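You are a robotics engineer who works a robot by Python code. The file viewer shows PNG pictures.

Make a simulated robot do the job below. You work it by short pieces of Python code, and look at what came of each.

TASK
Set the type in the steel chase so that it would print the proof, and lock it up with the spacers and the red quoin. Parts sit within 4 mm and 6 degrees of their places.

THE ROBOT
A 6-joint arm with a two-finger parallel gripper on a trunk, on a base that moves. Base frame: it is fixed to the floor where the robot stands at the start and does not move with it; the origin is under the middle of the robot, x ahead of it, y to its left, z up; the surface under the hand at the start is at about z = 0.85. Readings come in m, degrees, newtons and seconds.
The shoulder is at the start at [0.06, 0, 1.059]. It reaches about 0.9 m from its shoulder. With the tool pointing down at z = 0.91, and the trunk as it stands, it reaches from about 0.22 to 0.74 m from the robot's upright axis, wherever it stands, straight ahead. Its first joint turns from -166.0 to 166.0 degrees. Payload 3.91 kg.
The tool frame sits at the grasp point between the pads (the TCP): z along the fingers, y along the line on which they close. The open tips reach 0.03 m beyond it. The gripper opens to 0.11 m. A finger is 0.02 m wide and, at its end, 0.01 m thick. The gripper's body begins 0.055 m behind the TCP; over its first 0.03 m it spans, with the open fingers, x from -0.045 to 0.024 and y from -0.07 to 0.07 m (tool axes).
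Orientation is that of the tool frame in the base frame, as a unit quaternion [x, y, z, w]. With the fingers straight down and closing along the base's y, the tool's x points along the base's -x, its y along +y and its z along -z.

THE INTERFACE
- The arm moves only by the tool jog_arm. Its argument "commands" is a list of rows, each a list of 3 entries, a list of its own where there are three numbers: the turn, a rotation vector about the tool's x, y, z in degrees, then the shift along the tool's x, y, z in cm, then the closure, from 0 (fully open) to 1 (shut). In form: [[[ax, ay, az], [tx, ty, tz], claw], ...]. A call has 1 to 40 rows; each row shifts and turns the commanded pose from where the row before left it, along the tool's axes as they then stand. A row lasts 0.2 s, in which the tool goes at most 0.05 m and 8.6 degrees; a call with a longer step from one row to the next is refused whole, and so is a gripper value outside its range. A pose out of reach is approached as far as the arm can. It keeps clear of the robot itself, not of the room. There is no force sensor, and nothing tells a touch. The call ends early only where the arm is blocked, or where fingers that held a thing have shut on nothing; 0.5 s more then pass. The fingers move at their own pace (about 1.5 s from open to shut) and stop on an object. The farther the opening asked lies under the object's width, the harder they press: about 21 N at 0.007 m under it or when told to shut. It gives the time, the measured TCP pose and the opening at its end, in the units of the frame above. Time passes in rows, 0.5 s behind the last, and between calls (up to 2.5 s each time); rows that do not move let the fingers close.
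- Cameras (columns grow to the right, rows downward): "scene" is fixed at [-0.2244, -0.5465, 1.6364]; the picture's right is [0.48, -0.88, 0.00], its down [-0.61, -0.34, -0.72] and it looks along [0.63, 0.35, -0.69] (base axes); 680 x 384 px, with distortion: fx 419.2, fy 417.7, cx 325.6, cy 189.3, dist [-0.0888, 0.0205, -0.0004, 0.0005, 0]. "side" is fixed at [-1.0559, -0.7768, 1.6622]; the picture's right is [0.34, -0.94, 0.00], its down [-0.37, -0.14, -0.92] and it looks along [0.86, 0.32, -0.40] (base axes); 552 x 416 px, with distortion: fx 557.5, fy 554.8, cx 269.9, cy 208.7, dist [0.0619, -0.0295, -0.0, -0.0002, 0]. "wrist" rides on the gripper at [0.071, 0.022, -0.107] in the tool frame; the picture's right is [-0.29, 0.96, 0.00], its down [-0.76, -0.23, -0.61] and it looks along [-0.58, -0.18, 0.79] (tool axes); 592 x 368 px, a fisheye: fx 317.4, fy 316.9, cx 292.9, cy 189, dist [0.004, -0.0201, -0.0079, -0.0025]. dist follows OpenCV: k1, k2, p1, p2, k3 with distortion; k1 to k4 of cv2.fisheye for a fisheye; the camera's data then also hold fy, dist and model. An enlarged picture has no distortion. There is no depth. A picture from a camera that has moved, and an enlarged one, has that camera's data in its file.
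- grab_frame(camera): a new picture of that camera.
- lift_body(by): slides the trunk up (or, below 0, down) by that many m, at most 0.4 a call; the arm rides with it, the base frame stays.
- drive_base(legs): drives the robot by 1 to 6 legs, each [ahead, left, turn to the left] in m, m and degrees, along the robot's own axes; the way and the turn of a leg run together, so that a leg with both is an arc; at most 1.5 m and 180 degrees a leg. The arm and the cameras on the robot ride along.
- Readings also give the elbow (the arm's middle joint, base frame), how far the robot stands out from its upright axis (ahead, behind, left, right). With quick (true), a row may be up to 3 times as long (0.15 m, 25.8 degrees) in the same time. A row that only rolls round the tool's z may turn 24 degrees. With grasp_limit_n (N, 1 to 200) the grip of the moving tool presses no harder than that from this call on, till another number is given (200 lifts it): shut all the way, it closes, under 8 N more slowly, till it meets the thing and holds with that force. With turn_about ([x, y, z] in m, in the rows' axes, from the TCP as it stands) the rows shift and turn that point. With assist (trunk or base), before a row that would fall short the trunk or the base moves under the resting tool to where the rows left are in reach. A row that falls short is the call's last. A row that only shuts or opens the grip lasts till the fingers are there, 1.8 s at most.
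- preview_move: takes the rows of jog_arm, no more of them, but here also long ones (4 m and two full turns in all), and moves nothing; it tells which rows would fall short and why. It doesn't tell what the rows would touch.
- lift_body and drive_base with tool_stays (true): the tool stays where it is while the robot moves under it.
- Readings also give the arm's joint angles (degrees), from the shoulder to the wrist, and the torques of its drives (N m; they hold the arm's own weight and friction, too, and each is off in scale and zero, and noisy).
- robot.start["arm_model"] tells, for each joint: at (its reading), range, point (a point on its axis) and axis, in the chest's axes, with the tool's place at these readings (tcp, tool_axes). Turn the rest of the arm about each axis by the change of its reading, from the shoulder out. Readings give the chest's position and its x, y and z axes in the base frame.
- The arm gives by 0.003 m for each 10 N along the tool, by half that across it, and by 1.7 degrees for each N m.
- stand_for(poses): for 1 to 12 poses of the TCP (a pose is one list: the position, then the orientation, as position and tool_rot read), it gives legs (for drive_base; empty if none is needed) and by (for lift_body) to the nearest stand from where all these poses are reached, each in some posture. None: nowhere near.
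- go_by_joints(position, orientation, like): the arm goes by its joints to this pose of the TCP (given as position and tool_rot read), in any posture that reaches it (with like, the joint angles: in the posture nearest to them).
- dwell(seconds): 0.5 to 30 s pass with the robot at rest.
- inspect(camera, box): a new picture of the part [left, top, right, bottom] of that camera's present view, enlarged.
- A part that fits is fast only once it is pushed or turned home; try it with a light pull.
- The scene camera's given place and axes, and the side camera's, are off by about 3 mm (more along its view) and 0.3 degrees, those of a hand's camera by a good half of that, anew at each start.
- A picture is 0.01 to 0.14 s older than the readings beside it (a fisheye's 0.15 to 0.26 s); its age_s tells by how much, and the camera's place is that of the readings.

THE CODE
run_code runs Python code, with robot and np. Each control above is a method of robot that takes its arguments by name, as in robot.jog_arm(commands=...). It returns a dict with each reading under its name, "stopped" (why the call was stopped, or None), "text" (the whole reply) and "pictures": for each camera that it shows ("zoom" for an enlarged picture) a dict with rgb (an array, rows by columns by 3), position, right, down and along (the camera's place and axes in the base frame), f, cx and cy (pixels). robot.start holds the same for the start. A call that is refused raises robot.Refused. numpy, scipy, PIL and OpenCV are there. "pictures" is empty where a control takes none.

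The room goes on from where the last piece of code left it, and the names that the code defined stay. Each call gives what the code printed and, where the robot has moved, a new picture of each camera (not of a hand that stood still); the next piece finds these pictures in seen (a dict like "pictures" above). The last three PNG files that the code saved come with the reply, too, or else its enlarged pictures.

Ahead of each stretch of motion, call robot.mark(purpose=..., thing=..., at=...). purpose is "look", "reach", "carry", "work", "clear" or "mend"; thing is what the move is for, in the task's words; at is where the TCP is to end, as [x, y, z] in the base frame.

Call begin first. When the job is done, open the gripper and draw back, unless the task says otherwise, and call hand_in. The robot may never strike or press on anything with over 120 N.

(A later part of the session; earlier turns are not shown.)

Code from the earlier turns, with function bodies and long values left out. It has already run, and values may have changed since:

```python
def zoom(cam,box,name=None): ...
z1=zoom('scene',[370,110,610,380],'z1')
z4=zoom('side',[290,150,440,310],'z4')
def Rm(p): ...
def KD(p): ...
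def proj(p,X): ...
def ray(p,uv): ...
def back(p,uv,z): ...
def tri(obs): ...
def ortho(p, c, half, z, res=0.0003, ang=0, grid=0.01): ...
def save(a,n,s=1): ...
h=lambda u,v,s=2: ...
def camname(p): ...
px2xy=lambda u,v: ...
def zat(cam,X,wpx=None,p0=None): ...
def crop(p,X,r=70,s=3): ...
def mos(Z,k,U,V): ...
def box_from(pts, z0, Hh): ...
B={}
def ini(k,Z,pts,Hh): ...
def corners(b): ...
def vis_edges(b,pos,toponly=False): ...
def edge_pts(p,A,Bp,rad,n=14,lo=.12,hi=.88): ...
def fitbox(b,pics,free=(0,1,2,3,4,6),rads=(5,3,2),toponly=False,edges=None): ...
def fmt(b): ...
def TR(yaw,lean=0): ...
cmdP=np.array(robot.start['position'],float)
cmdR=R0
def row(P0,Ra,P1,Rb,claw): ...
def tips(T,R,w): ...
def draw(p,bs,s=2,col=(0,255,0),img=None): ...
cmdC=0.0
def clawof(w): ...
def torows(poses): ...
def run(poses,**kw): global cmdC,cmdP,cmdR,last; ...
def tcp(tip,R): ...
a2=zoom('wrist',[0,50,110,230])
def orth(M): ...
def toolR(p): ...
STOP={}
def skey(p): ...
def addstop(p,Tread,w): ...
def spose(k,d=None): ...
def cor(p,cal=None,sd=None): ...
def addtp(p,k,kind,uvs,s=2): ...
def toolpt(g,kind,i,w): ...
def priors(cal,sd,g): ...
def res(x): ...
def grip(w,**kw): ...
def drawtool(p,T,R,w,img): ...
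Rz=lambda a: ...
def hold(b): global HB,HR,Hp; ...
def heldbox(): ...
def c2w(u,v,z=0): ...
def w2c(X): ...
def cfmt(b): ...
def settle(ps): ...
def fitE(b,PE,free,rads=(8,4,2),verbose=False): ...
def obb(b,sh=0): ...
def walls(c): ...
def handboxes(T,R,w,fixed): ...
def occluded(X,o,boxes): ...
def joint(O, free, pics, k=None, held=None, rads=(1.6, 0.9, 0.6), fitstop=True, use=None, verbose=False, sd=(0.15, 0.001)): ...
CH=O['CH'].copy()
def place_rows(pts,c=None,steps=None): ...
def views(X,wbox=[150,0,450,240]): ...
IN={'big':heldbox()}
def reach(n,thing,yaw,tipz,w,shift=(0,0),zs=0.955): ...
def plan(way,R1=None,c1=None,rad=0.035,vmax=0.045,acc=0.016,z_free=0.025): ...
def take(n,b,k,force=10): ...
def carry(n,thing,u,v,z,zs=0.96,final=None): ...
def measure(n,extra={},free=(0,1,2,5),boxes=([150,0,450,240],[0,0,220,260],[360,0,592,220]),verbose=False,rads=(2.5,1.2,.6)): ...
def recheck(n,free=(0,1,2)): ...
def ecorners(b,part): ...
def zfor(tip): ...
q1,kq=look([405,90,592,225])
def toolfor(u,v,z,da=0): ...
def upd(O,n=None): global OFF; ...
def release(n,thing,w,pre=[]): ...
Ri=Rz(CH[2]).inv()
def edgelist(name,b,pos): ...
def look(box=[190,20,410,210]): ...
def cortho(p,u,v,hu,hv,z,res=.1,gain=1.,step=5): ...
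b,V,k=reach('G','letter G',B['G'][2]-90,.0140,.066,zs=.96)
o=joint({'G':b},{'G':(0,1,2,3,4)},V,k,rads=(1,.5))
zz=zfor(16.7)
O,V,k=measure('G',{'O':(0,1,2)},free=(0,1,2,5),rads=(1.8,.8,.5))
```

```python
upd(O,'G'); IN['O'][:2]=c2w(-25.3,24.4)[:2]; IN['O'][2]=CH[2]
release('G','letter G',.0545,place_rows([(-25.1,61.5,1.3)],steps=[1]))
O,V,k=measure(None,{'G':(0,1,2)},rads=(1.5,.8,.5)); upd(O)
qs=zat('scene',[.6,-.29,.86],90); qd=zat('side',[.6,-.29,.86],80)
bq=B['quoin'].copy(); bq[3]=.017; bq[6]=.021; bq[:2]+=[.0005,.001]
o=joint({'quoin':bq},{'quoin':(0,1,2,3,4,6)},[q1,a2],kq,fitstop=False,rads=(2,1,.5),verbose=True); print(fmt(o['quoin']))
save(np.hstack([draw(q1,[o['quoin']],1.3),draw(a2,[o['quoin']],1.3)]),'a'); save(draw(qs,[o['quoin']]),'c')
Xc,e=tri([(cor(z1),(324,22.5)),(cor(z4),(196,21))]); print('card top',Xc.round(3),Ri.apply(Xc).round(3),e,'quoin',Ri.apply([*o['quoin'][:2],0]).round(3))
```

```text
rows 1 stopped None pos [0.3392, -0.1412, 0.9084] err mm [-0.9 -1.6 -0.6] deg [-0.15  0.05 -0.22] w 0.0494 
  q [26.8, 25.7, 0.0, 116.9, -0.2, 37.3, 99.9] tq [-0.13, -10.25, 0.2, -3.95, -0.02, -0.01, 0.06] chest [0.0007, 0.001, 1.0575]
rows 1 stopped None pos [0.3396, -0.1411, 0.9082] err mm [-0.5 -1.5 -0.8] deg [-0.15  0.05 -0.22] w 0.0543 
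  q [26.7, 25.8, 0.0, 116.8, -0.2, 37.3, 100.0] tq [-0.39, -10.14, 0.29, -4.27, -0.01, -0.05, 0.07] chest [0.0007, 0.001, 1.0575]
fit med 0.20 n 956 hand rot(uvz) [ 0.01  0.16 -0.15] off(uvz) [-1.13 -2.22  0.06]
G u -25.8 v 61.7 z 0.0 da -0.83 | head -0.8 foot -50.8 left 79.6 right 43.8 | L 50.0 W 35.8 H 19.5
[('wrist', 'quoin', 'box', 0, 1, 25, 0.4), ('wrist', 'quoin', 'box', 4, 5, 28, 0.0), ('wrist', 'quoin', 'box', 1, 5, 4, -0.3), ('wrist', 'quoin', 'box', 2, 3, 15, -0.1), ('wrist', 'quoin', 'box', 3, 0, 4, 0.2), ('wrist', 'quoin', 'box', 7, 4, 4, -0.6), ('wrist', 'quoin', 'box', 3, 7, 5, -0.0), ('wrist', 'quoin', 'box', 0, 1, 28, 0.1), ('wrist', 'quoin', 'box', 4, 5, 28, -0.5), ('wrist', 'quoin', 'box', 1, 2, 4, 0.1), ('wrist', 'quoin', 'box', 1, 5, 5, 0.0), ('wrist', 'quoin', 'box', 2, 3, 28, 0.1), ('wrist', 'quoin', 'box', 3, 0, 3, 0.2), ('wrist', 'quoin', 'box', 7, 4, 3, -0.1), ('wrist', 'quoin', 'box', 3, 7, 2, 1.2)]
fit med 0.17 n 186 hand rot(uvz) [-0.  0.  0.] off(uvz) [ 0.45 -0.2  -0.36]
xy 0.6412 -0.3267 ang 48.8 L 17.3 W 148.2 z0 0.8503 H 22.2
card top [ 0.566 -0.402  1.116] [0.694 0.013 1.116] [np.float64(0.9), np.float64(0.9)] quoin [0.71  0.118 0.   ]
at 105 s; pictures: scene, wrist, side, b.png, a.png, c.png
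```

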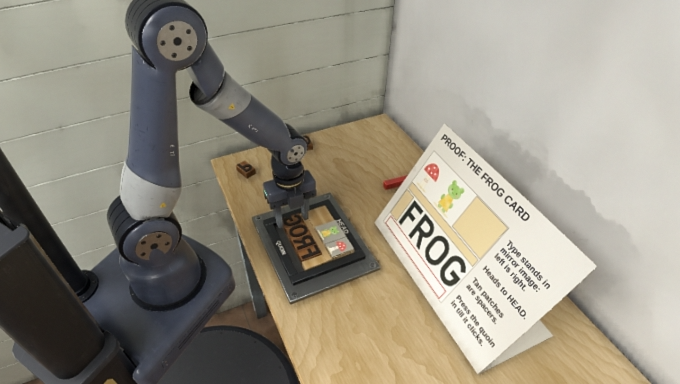

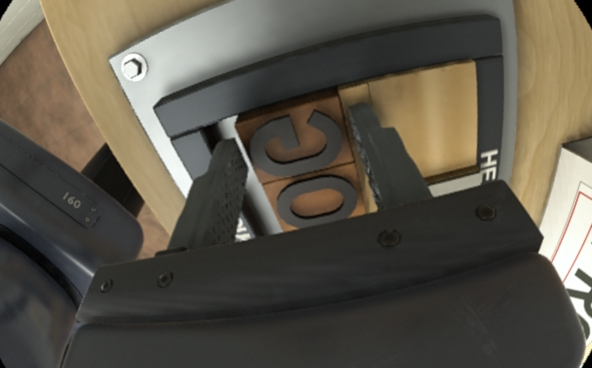

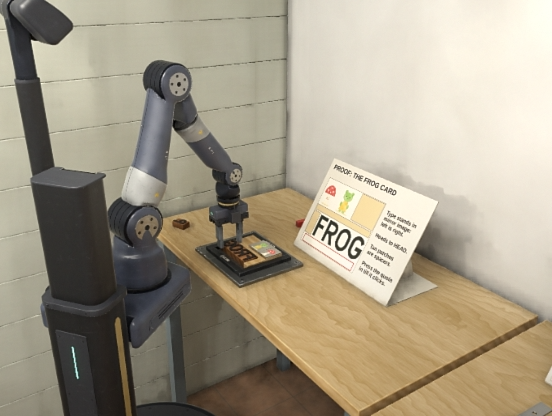

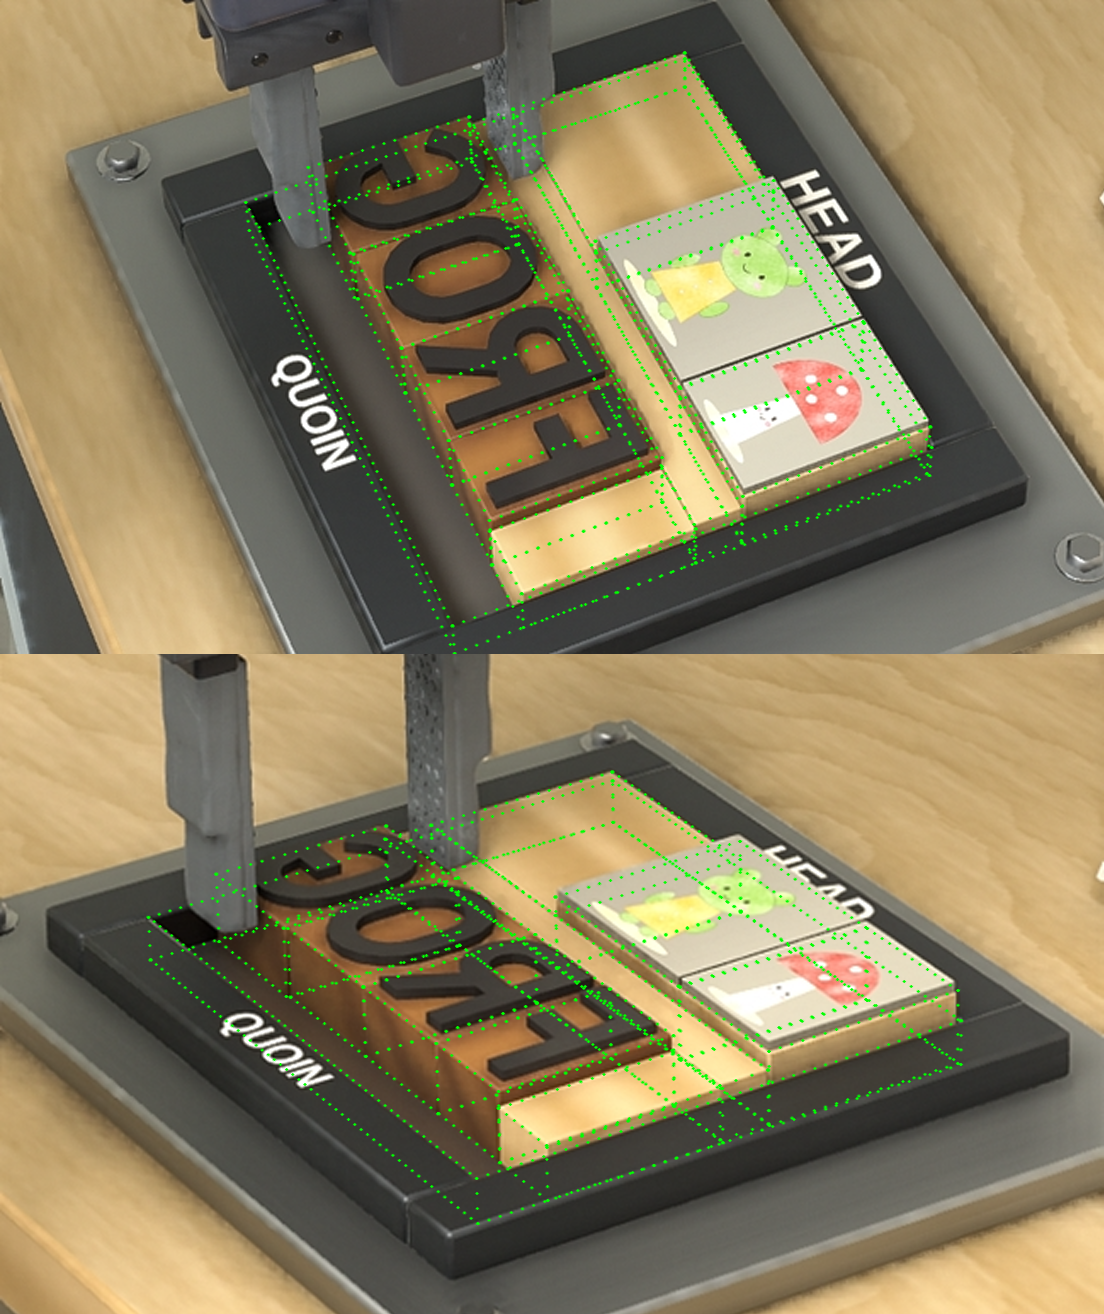

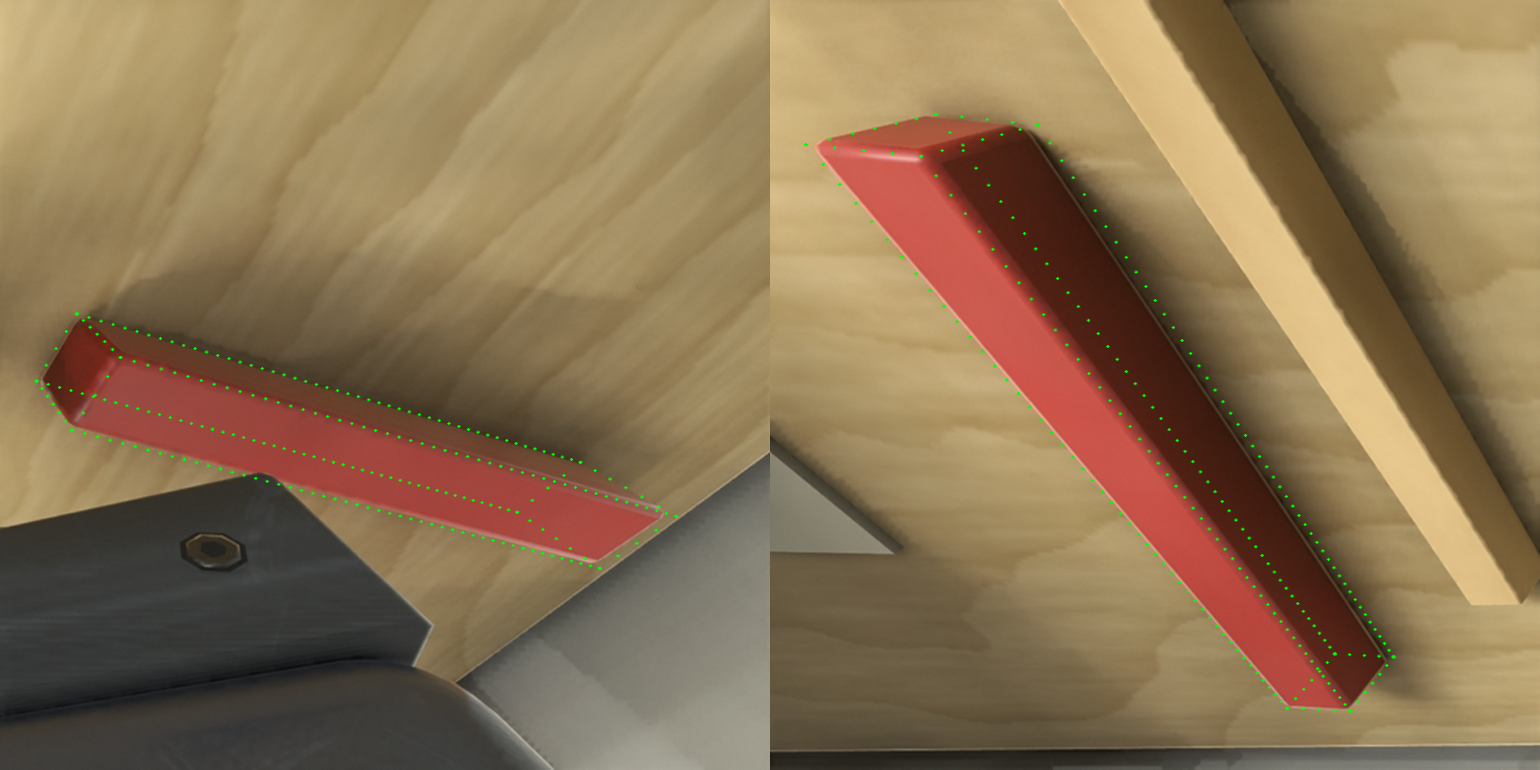

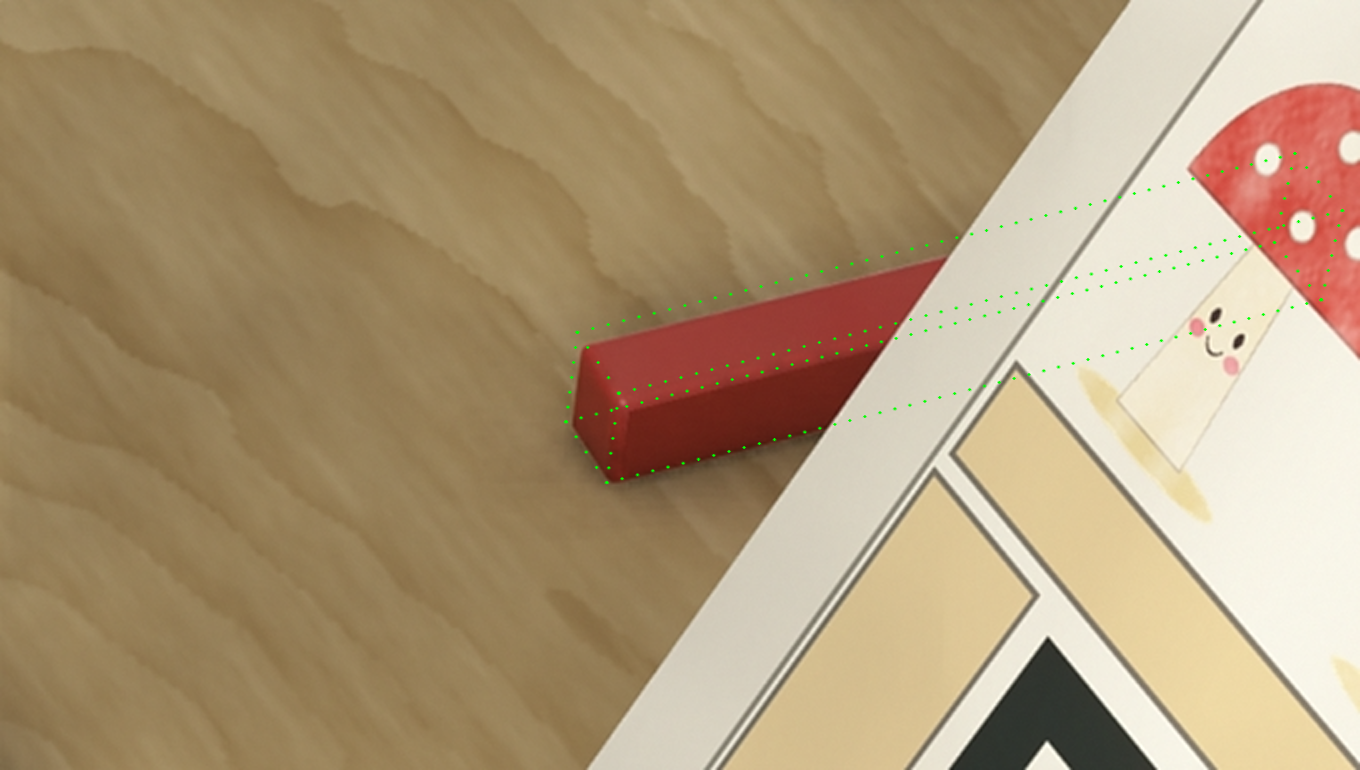

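```python
IN['G'][2]=CH[2]; IN['G'][:2]=c2w(-25.4,61.6)[:2]
bq=o['quoin'].copy(); bq[3:5]=.017,.150; bq[6]=.0205; bq[:2]+=[.001,-.001]
o=joint({'quoin':bq},{'quoin':(0,1,2,3,4,6)},[q1,qs,qd],kq,fitstop=False,rads=(2,1,.5)); print(fmt(o['quoin']))
B['quoin']=o['quoin']; assert abs(B['quoin'][2]-48.8)<1 and .019<B['quoin'][6]<.0225
b,V,k=reach('quoin','red quoin',B['quoin'][2]-90,.0130,.033,zs=.96)
q2,_=look([200,0,340,60])
o=joint({'quoin':b},{'quoin':(0,1,2,3,6)},V+[q2],k,rads=(1,.5)); print(fmt(o['quoin']))
save(draw(q2,[o['quoin']],1.3),'b')
```

```text
fit med 0.28 n 170 hand rot(uvz) [-0.  0.  0.] off(uvz) [ 0.45 -0.2  -0.36]
xy 0.6426 -0.3281 ang 48.9 L 17.5 W 151.5 z0 0.8503 H 19.3
rows 17 stopped None pos [0.6408, -0.3282, 0.8936] err mm [-1.8 -0.1  0.3] deg [ 0.17 -0.19 -0.26] w 0.0326 
  q [29.6, 73.6, 0.0, 26.7, 0.2, 79.5, 11.7] tq [-0.39, -24.25, 0.5, -7.09, -0.11, -0.09, 0.12] chest [0.0015, -0.0008, 1.0586]
fit med 0.30 n 109 hand rot(uvz) [-0.01  0.    0.01] off(uvz) [-0.03 -1.06  0.22]
xy 0.6423 -0.3280 ang 49.0 L 17.5 W 151.5 z0 0.8503 H 19.3
in tool mm [ 0.3  0.9 43.2]
fit med 0.25 n 121 hand rot(uvz) [-0.02  0.01  0.05] off(uvz) [-0.2  -1.65  0.36]
xy 0.6420 -0.3282 ang 49.0 L 18.0 W 151.5 z0 0.8503 H 19.6
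at 109 s; pictures: scene, wrist, side, a.png, b.png
```

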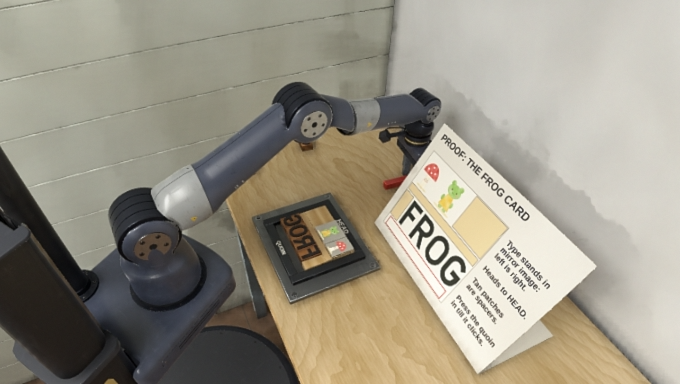

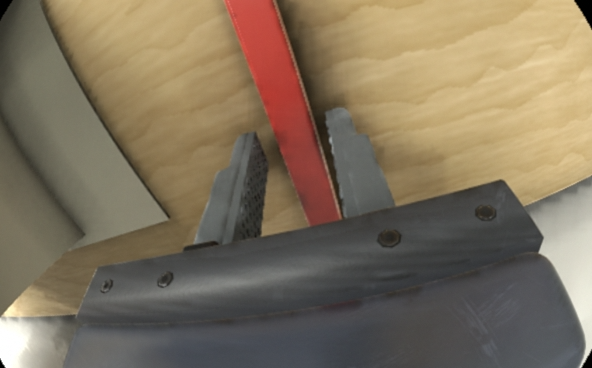

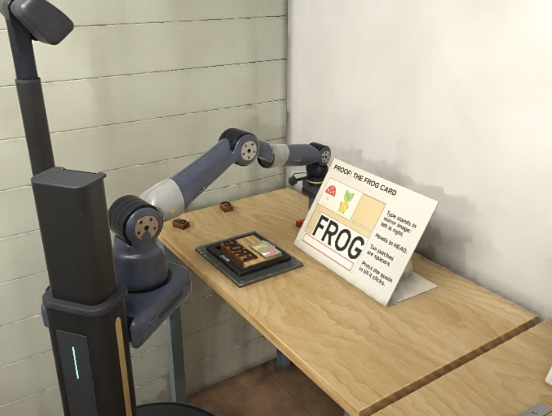

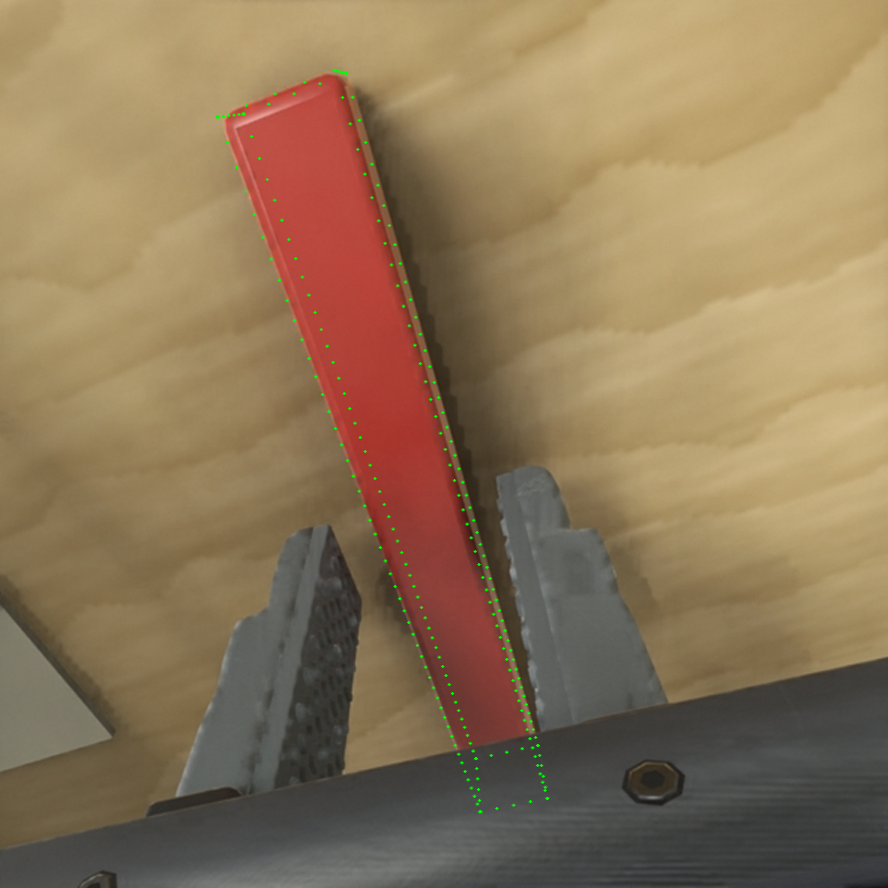

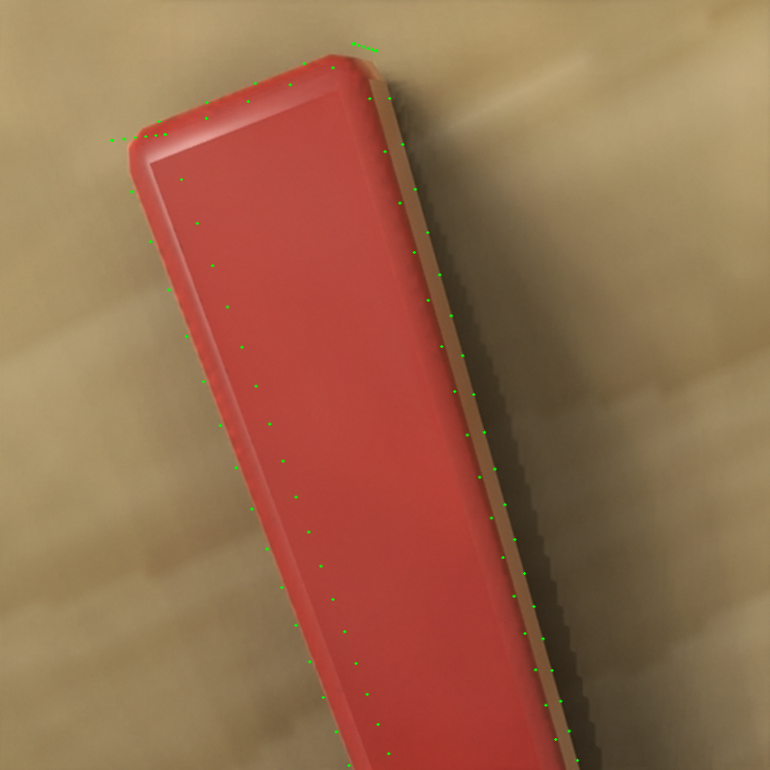

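```python
b=o['quoin'].copy(); b[6]=.020; d=STOP[k]['d'].copy()
Pn=cmdP+[0,0,.0013]
run([(Pn,cmdR,cmdC),(Pn,cmdR,1.0)],grasp_limit_n=12)
b[[0,1,5]]-=d[3:]; y=cmdR.apply([0,1,0]); b[:2]-=y[:2]*((b[:2]-cmdP[:2])@y[:2]); b[2]=np.degrees(np.arctan2(y[1],y[0])); hold(b)
assert .015<last['gripper_width']<.0195
OFF=Rz(CH[2]).apply([-.001,-.0015,.0003])
T,R=toolfor(-62,0,25); via=Rz(CH[2]).apply([.49,.128,.975])
robot.mark(purpose='carry',thing='red quoin',at=list(toolfor(-60.3,0,9)[0]))
ps=plan([[*(cmdP[:2]+Rz(CH[2]).apply([-.01,.002,0])[:2]),.955],via,[*T[:2],.975],T],R,rad=.028)
cl=[Ri.apply(p+R_.apply([-.078,-.009,.04])) for p,R_,c in ps]; print('card clearance',min(x[1]-.013 for x in cl if x[0]>.56))
run(settle(ps))
O,V,k=measure('quoin',{},free=(0,1,2,3,4,5,6),rads=(1.8,.8,.5))
```

```text
rows 2 stopped None pos [0.6402, -0.3292, 0.8955] err mm [-2.4 -1.1  0.9] deg [-0.25 -0.03 -0.26] w 0.0175 
  q [29.5, 73.3, 0.0, 27.1, -0.1, 79.3, 11.8] tq [-0.4, -23.66, 0.06, -7.82, -0.22, -0.01, 0.09] chest [0.0015, -0.0008, 1.0586]
card clearance 0.048986639381695486
rows 17 stopped None pos [0.2715, -0.169, 0.9316] err mm [-1.5 -0.6 -0.2] deg [-0.31  0.1  -0.21] w 0.0175 
  q [38.4, 17.2, 0.0, 123.1, -0.4, 39.5, 88.4] tq [0.16, -7.76, 0.03, -4.96, -0.03, -0.09, 0.04] chest [0.0002, -0.0006, 1.0574]
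fit med 0.22 n 1181 hand rot(uvz) [-0.18 -0.14 -0.05] off(uvz) [-2.1  -1.6   1.61]
held u -62.8 v -0.1 z 25.4 da -0.07 | head -53.4 foot -72.2 left 74.8 right -75.0 | L 18.8 W 149.8 H 20.2
at 114 s; pictures: scene, wrist, side, a.png, b.png
```

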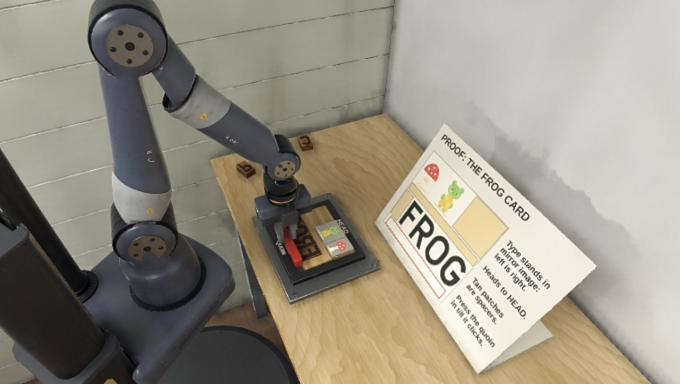

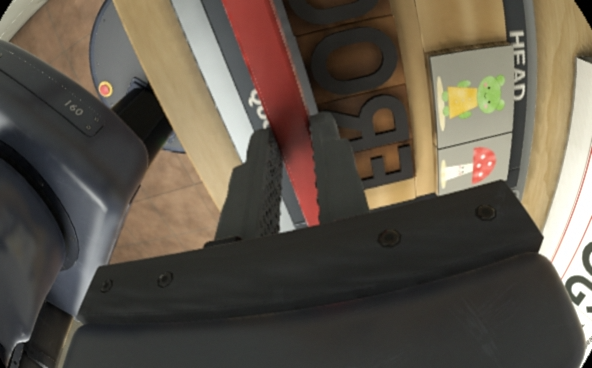

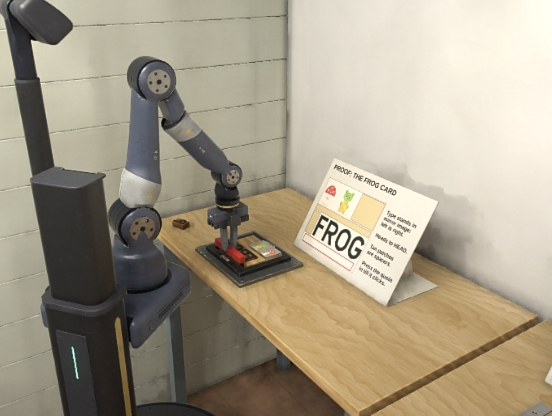

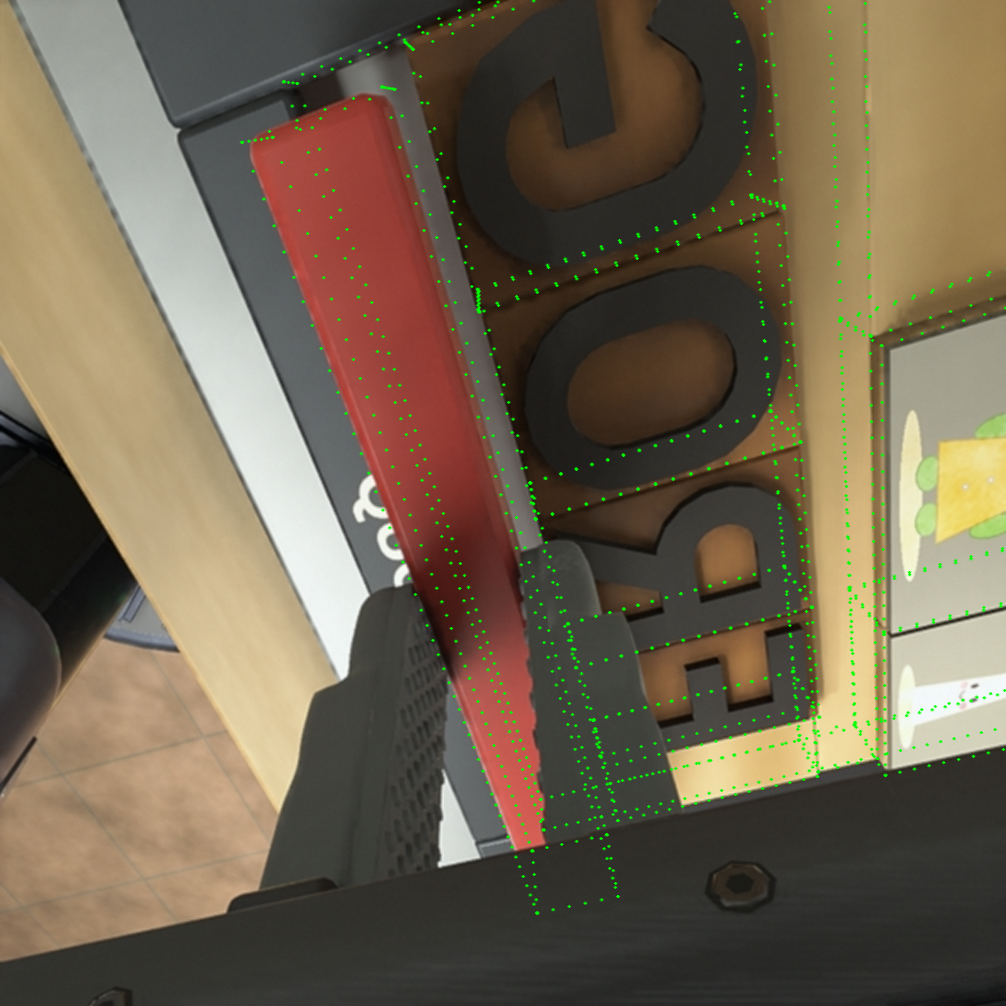

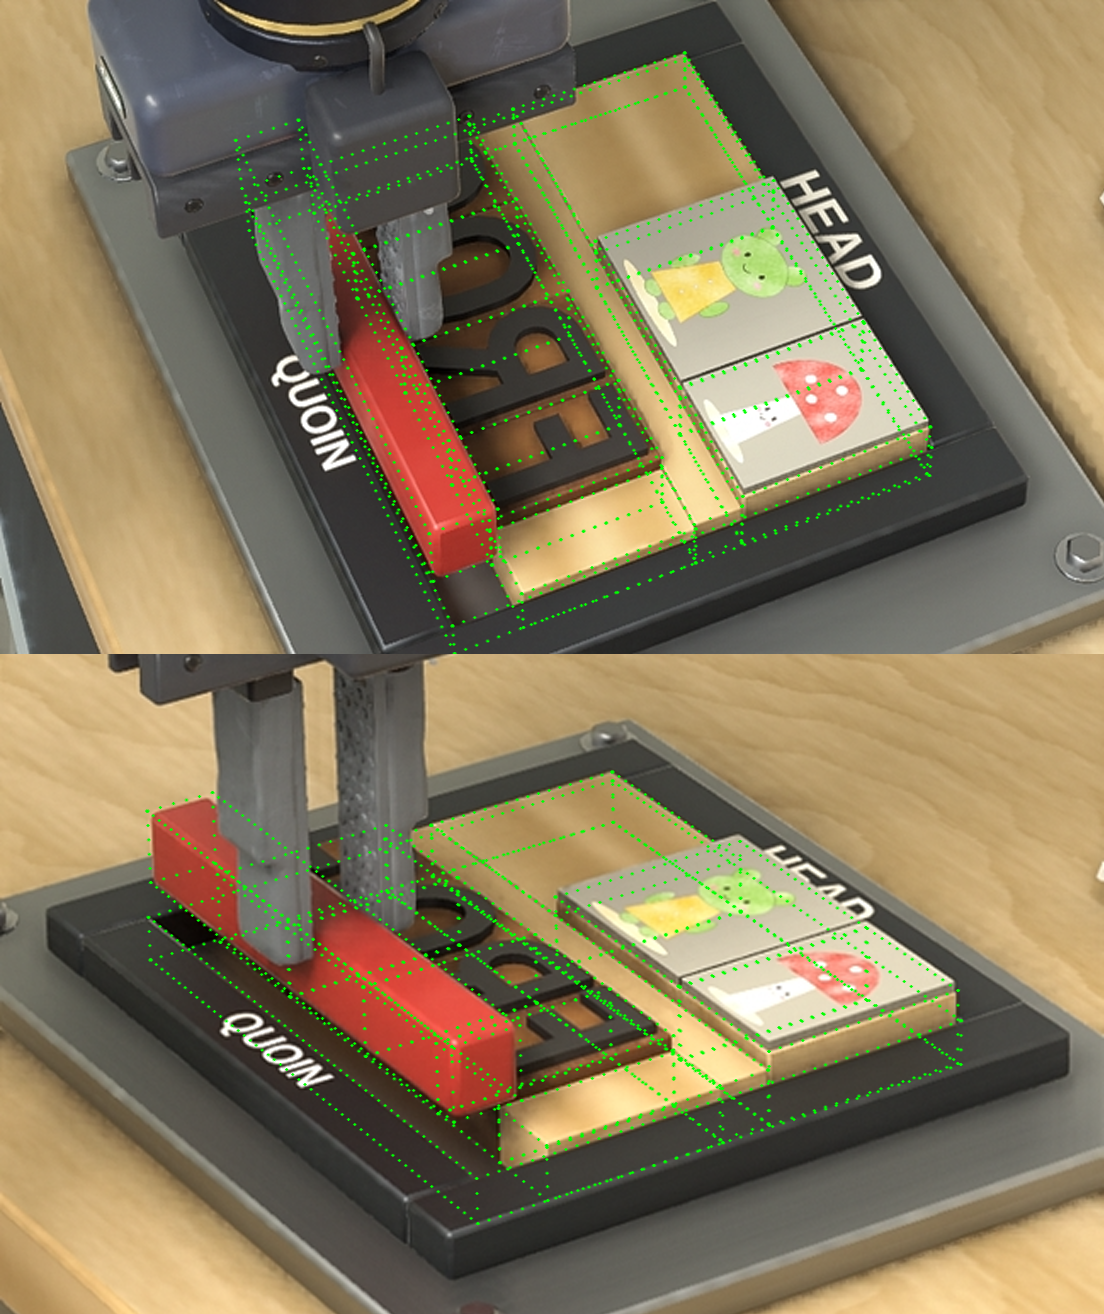

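```python
O['quoin'][3:5]=.018,.150; O['quoin'][6]=.020; upd(O,'quoin')
print('z for tip 24',zfor(24))
run(settle(place_rows([(-62,0,17),(-61.5,0,14.2),(-59.6,0,13.8),(-59.7,0,9.5)],steps=[2,1,1,2])))
O,V,k=measure('quoin',{},free=(0,1,2,5),rads=(1.8,.8,.5))
print('tip z',(spose(k)[0][2]-.03-CH[5])*1e3)
```

```text
z for tip 24 10.038599176714659
rows 8 stopped None pos [0.2752, -0.1705, 0.9166] err mm [-0.3 -0.3  0.7] deg [-0.31  0.1  -0.12] w 0.0175 
  q [38.4, 20.5, 0.0, 123.3, -0.5, 36.1, 88.4] tq [-0.16, -8.84, 0.15, -4.91, -0.04, -0.19, 0.12] chest [0.0001, -0.0005, 1.0574]
fit med 0.21 n 1048 hand rot(uvz) [-0.33 -0.18 -0.02] off(uvz) [-1.38 -1.51  0.23]
held u -59.2 v 0.0 z 9.1 da -0.07 | head -50.2 foot -68.2 left 75.0 right -75.0 | L 18.0 W 150.0 H 20.0
tip z 23.692058265217476
at 116 s; pictures: scene, wrist, side, a.png, b.png
```

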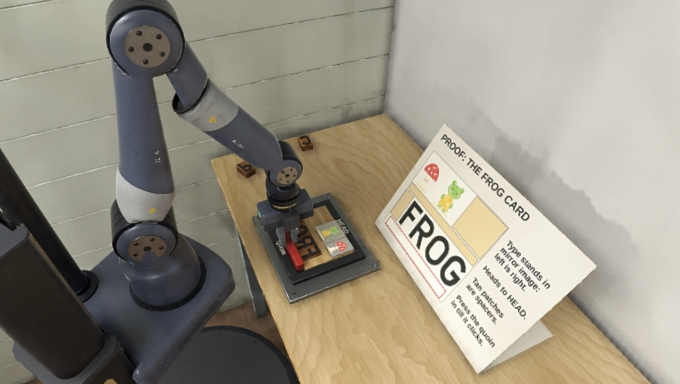

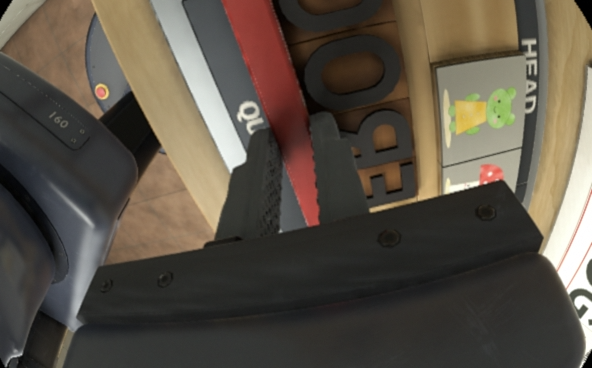

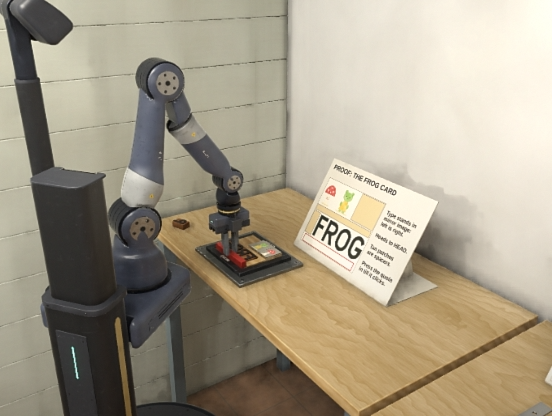

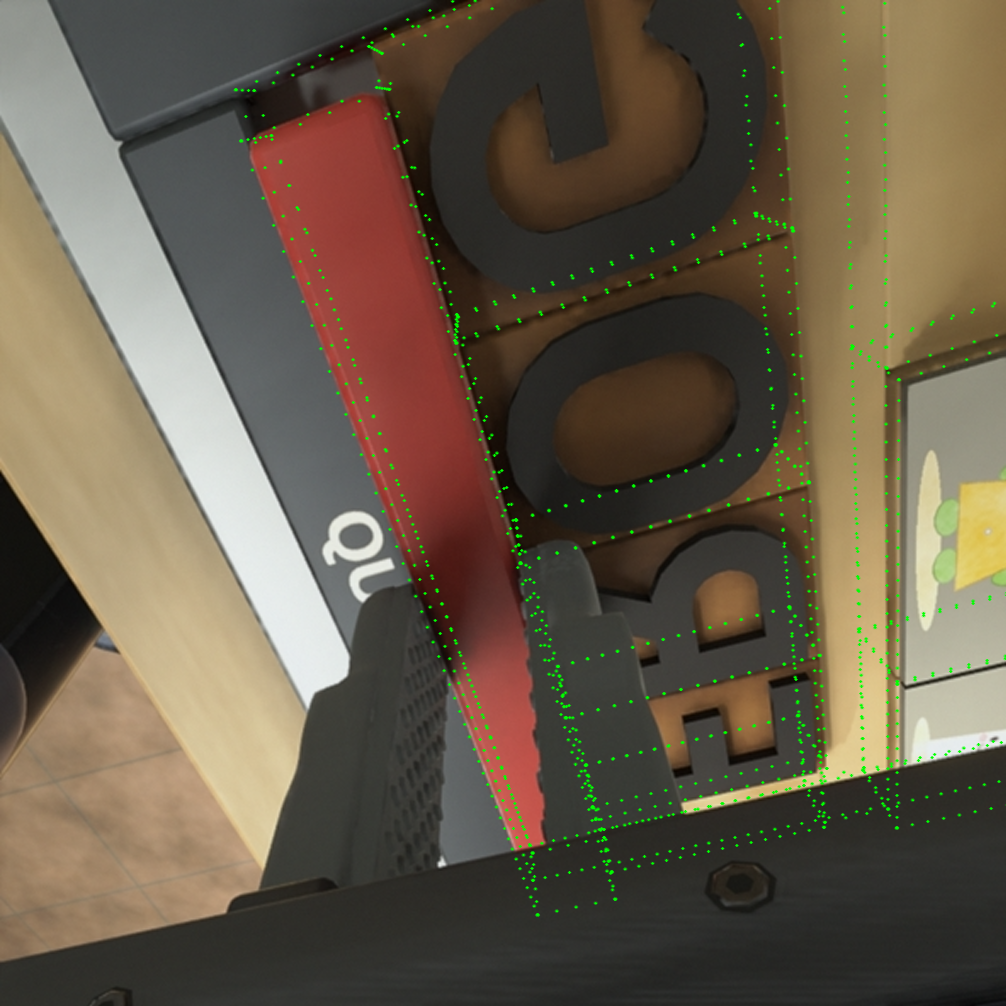

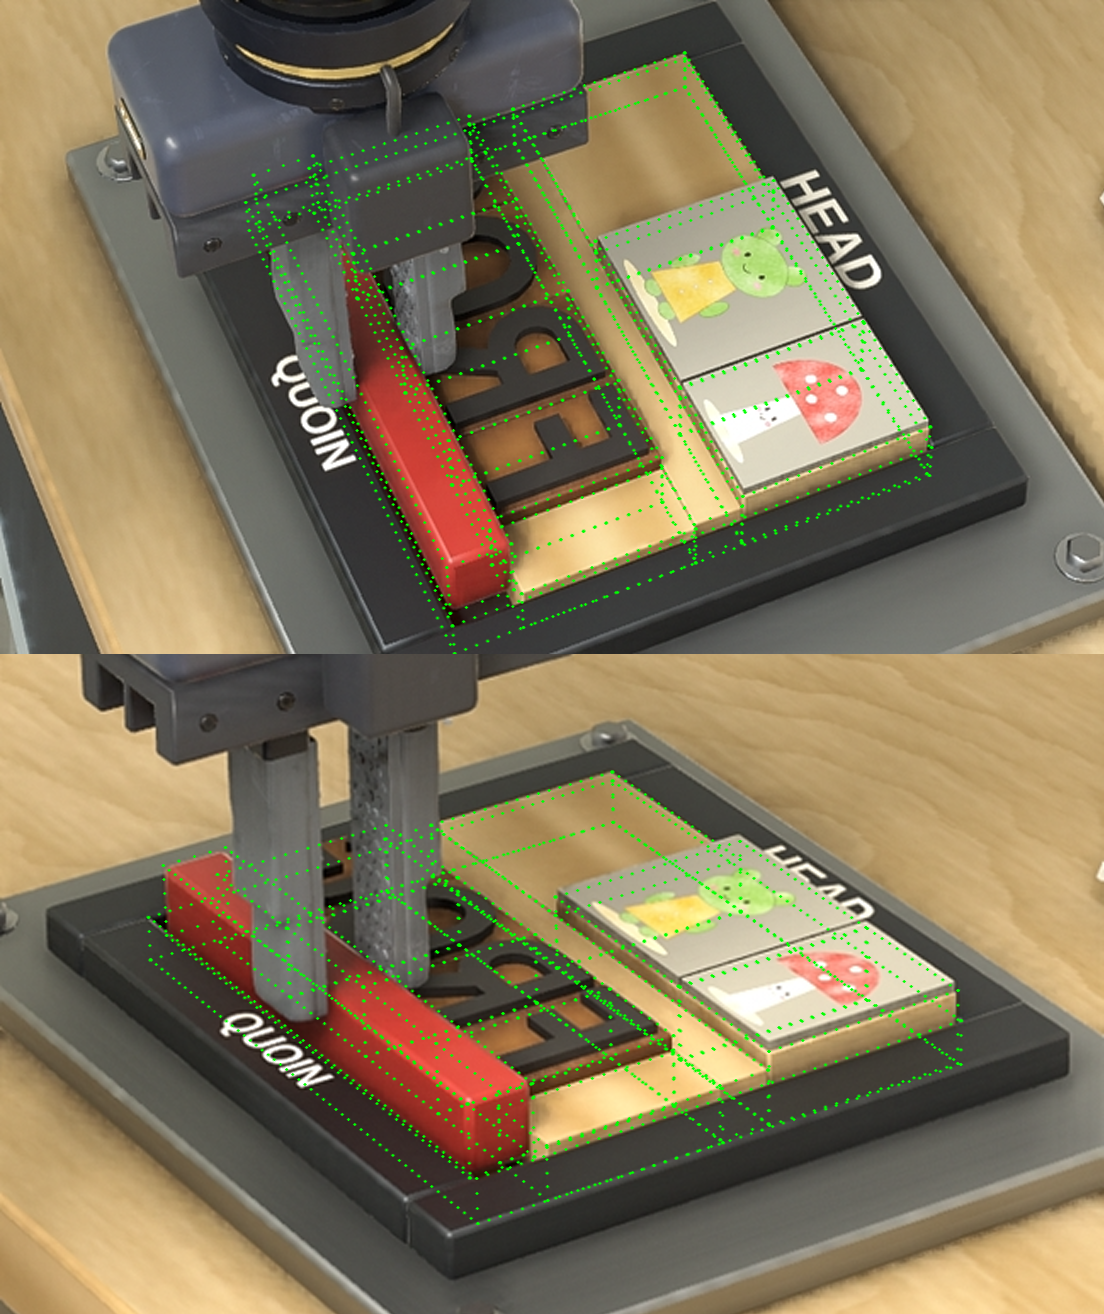

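```python
upd(O,'quoin')
robot.mark(purpose='clear',thing='red quoin',at=list(cmdP))
grip(.024)
V=[look(bx) for bx in ([150,0,450,240],)]; k=V[0][1]; V=[V[0][0],zat('scene',c2w(-45,-10,10),113),zat('side',c2w(-45,-10,10),80)]
save(V[0]['rgb'],'a',1.5); save(V[2]['rgb'],'b',2); save(V[1]['rgb'],'c',1.7)
```

```text
rows 1 stopped None pos [0.2755, -0.1705, 0.9164] err mm [ 0.  -0.3  0.5] deg [-0.31  0.1  -0.12] w 0.0238 
  q [38.3, 20.6, 0.0, 123.3, -0.5, 36.0, 88.5] tq [-0.08, -8.58, 0.01, -4.07, -0.13, -0.07, 0.17] chest [0.0001, -0.0005, 1.0574]
at 117 s; pictures: scene, wrist, side, a.png, b.png, c.png
```

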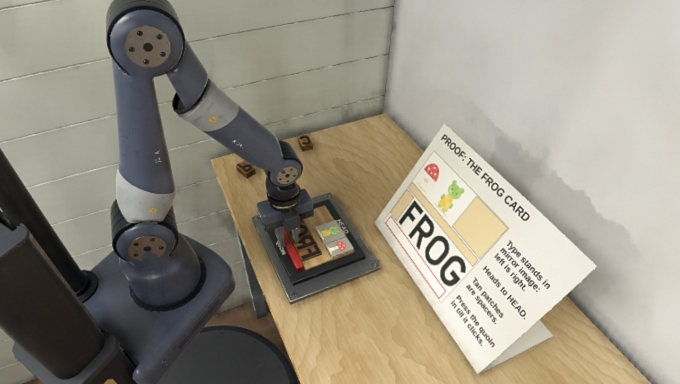

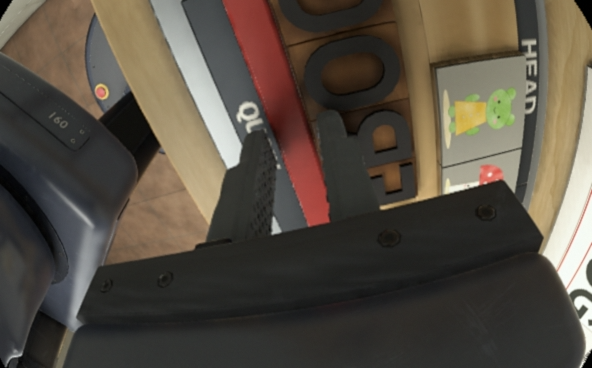

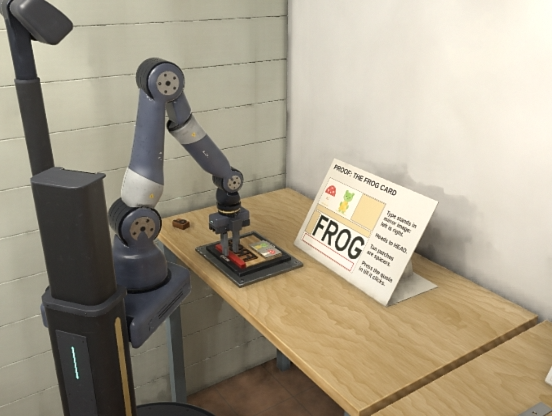

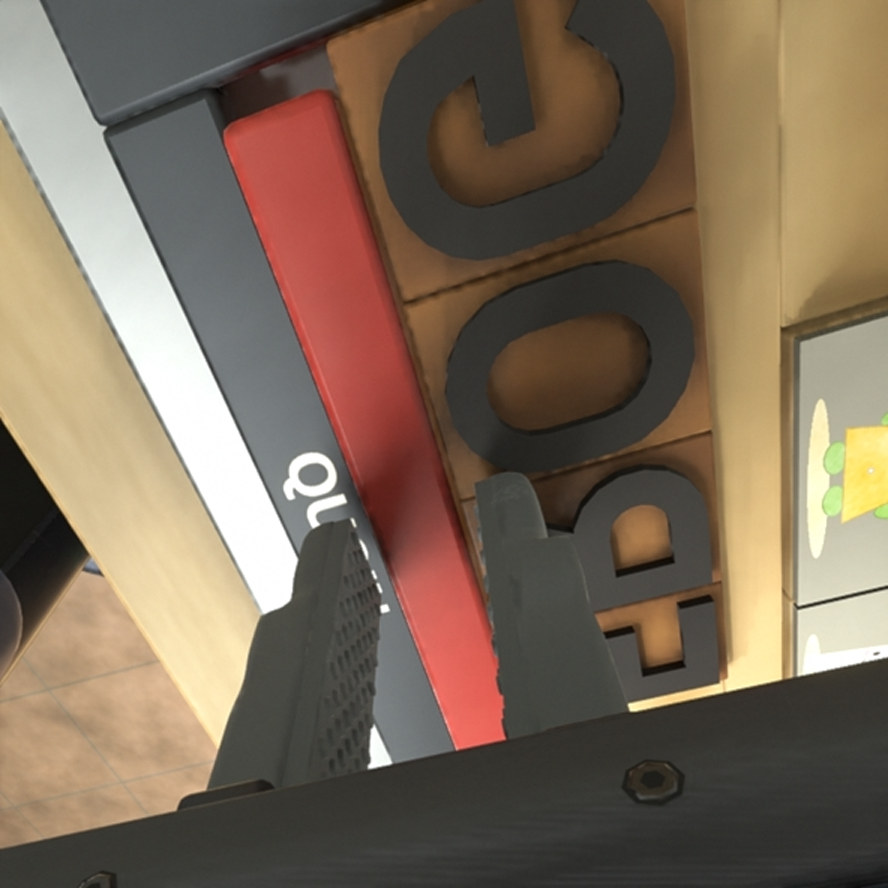

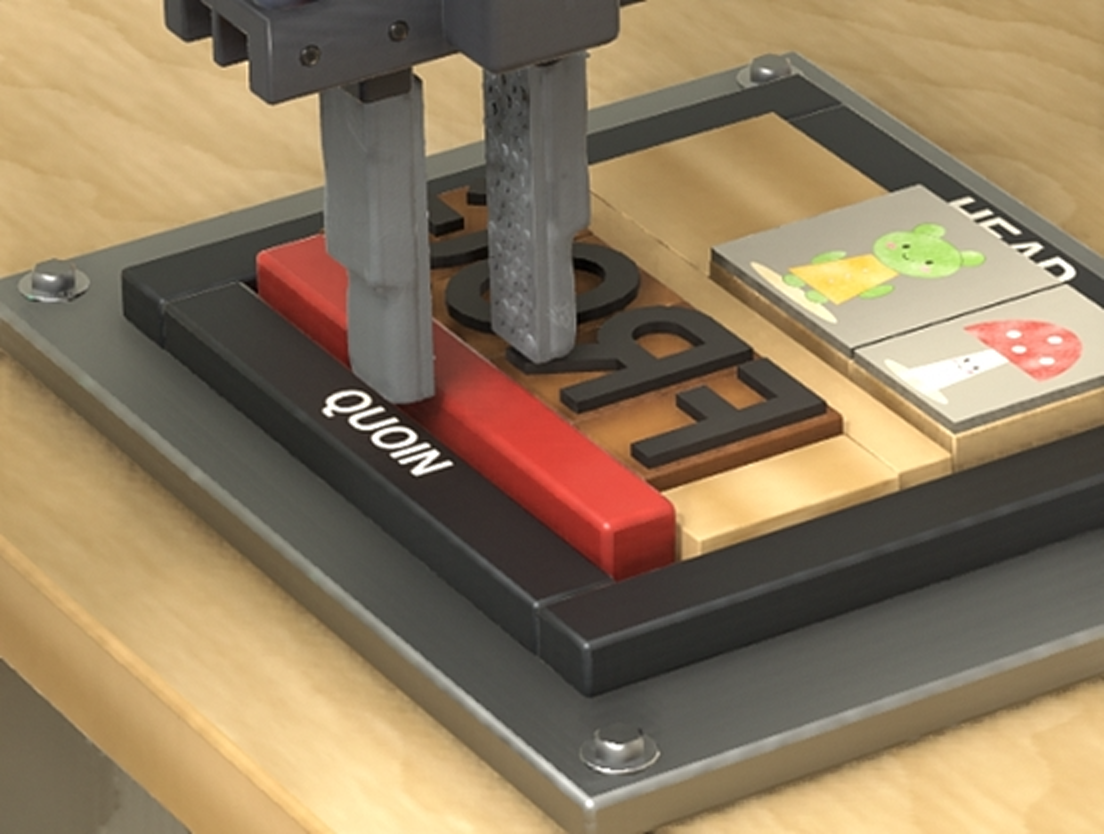

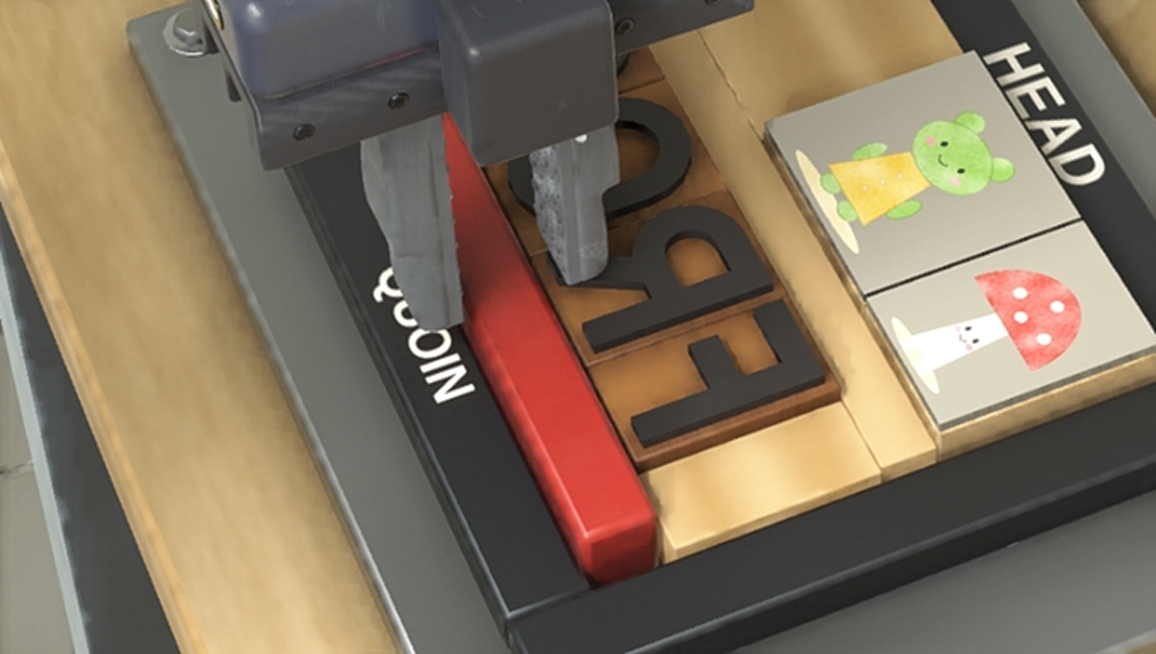

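```python
b=heldbox(); b[[0,1,5]]=c2w(-60,0,.5); IN['quoin']=b
O,V,k=measure(None,{'quoin':(0,1,2,5)},rads=(2,1,.5)); upd(O)
print('tip',w2c(spose(k)[0]-[0,0,.03]),'cmd',w2c(cmdP-[0,0,.03]))
pre_s,pre_d=zat('scene',c2w(-45,-10,10),113),zat('side',c2w(-45,-10,10),80)
```

```text
fit med 0.21 n 1103 hand rot(uvz) [-0.35 -0.18 -0.  ] off(uvz) [-1.16 -1.37  0.07]
quoin u -60.3 v -0.1 z 1.5 da -0.03 | head -51.3 foot -69.3 left 74.9 right -75.1 | L 18.0 W 150.0 H 20.0
tip [-59.08297599  -0.1077173   23.53052906] cmd [-57.92142698   1.2662892   23.46140082]
at 117 s; pictures: a.png, b.png
```

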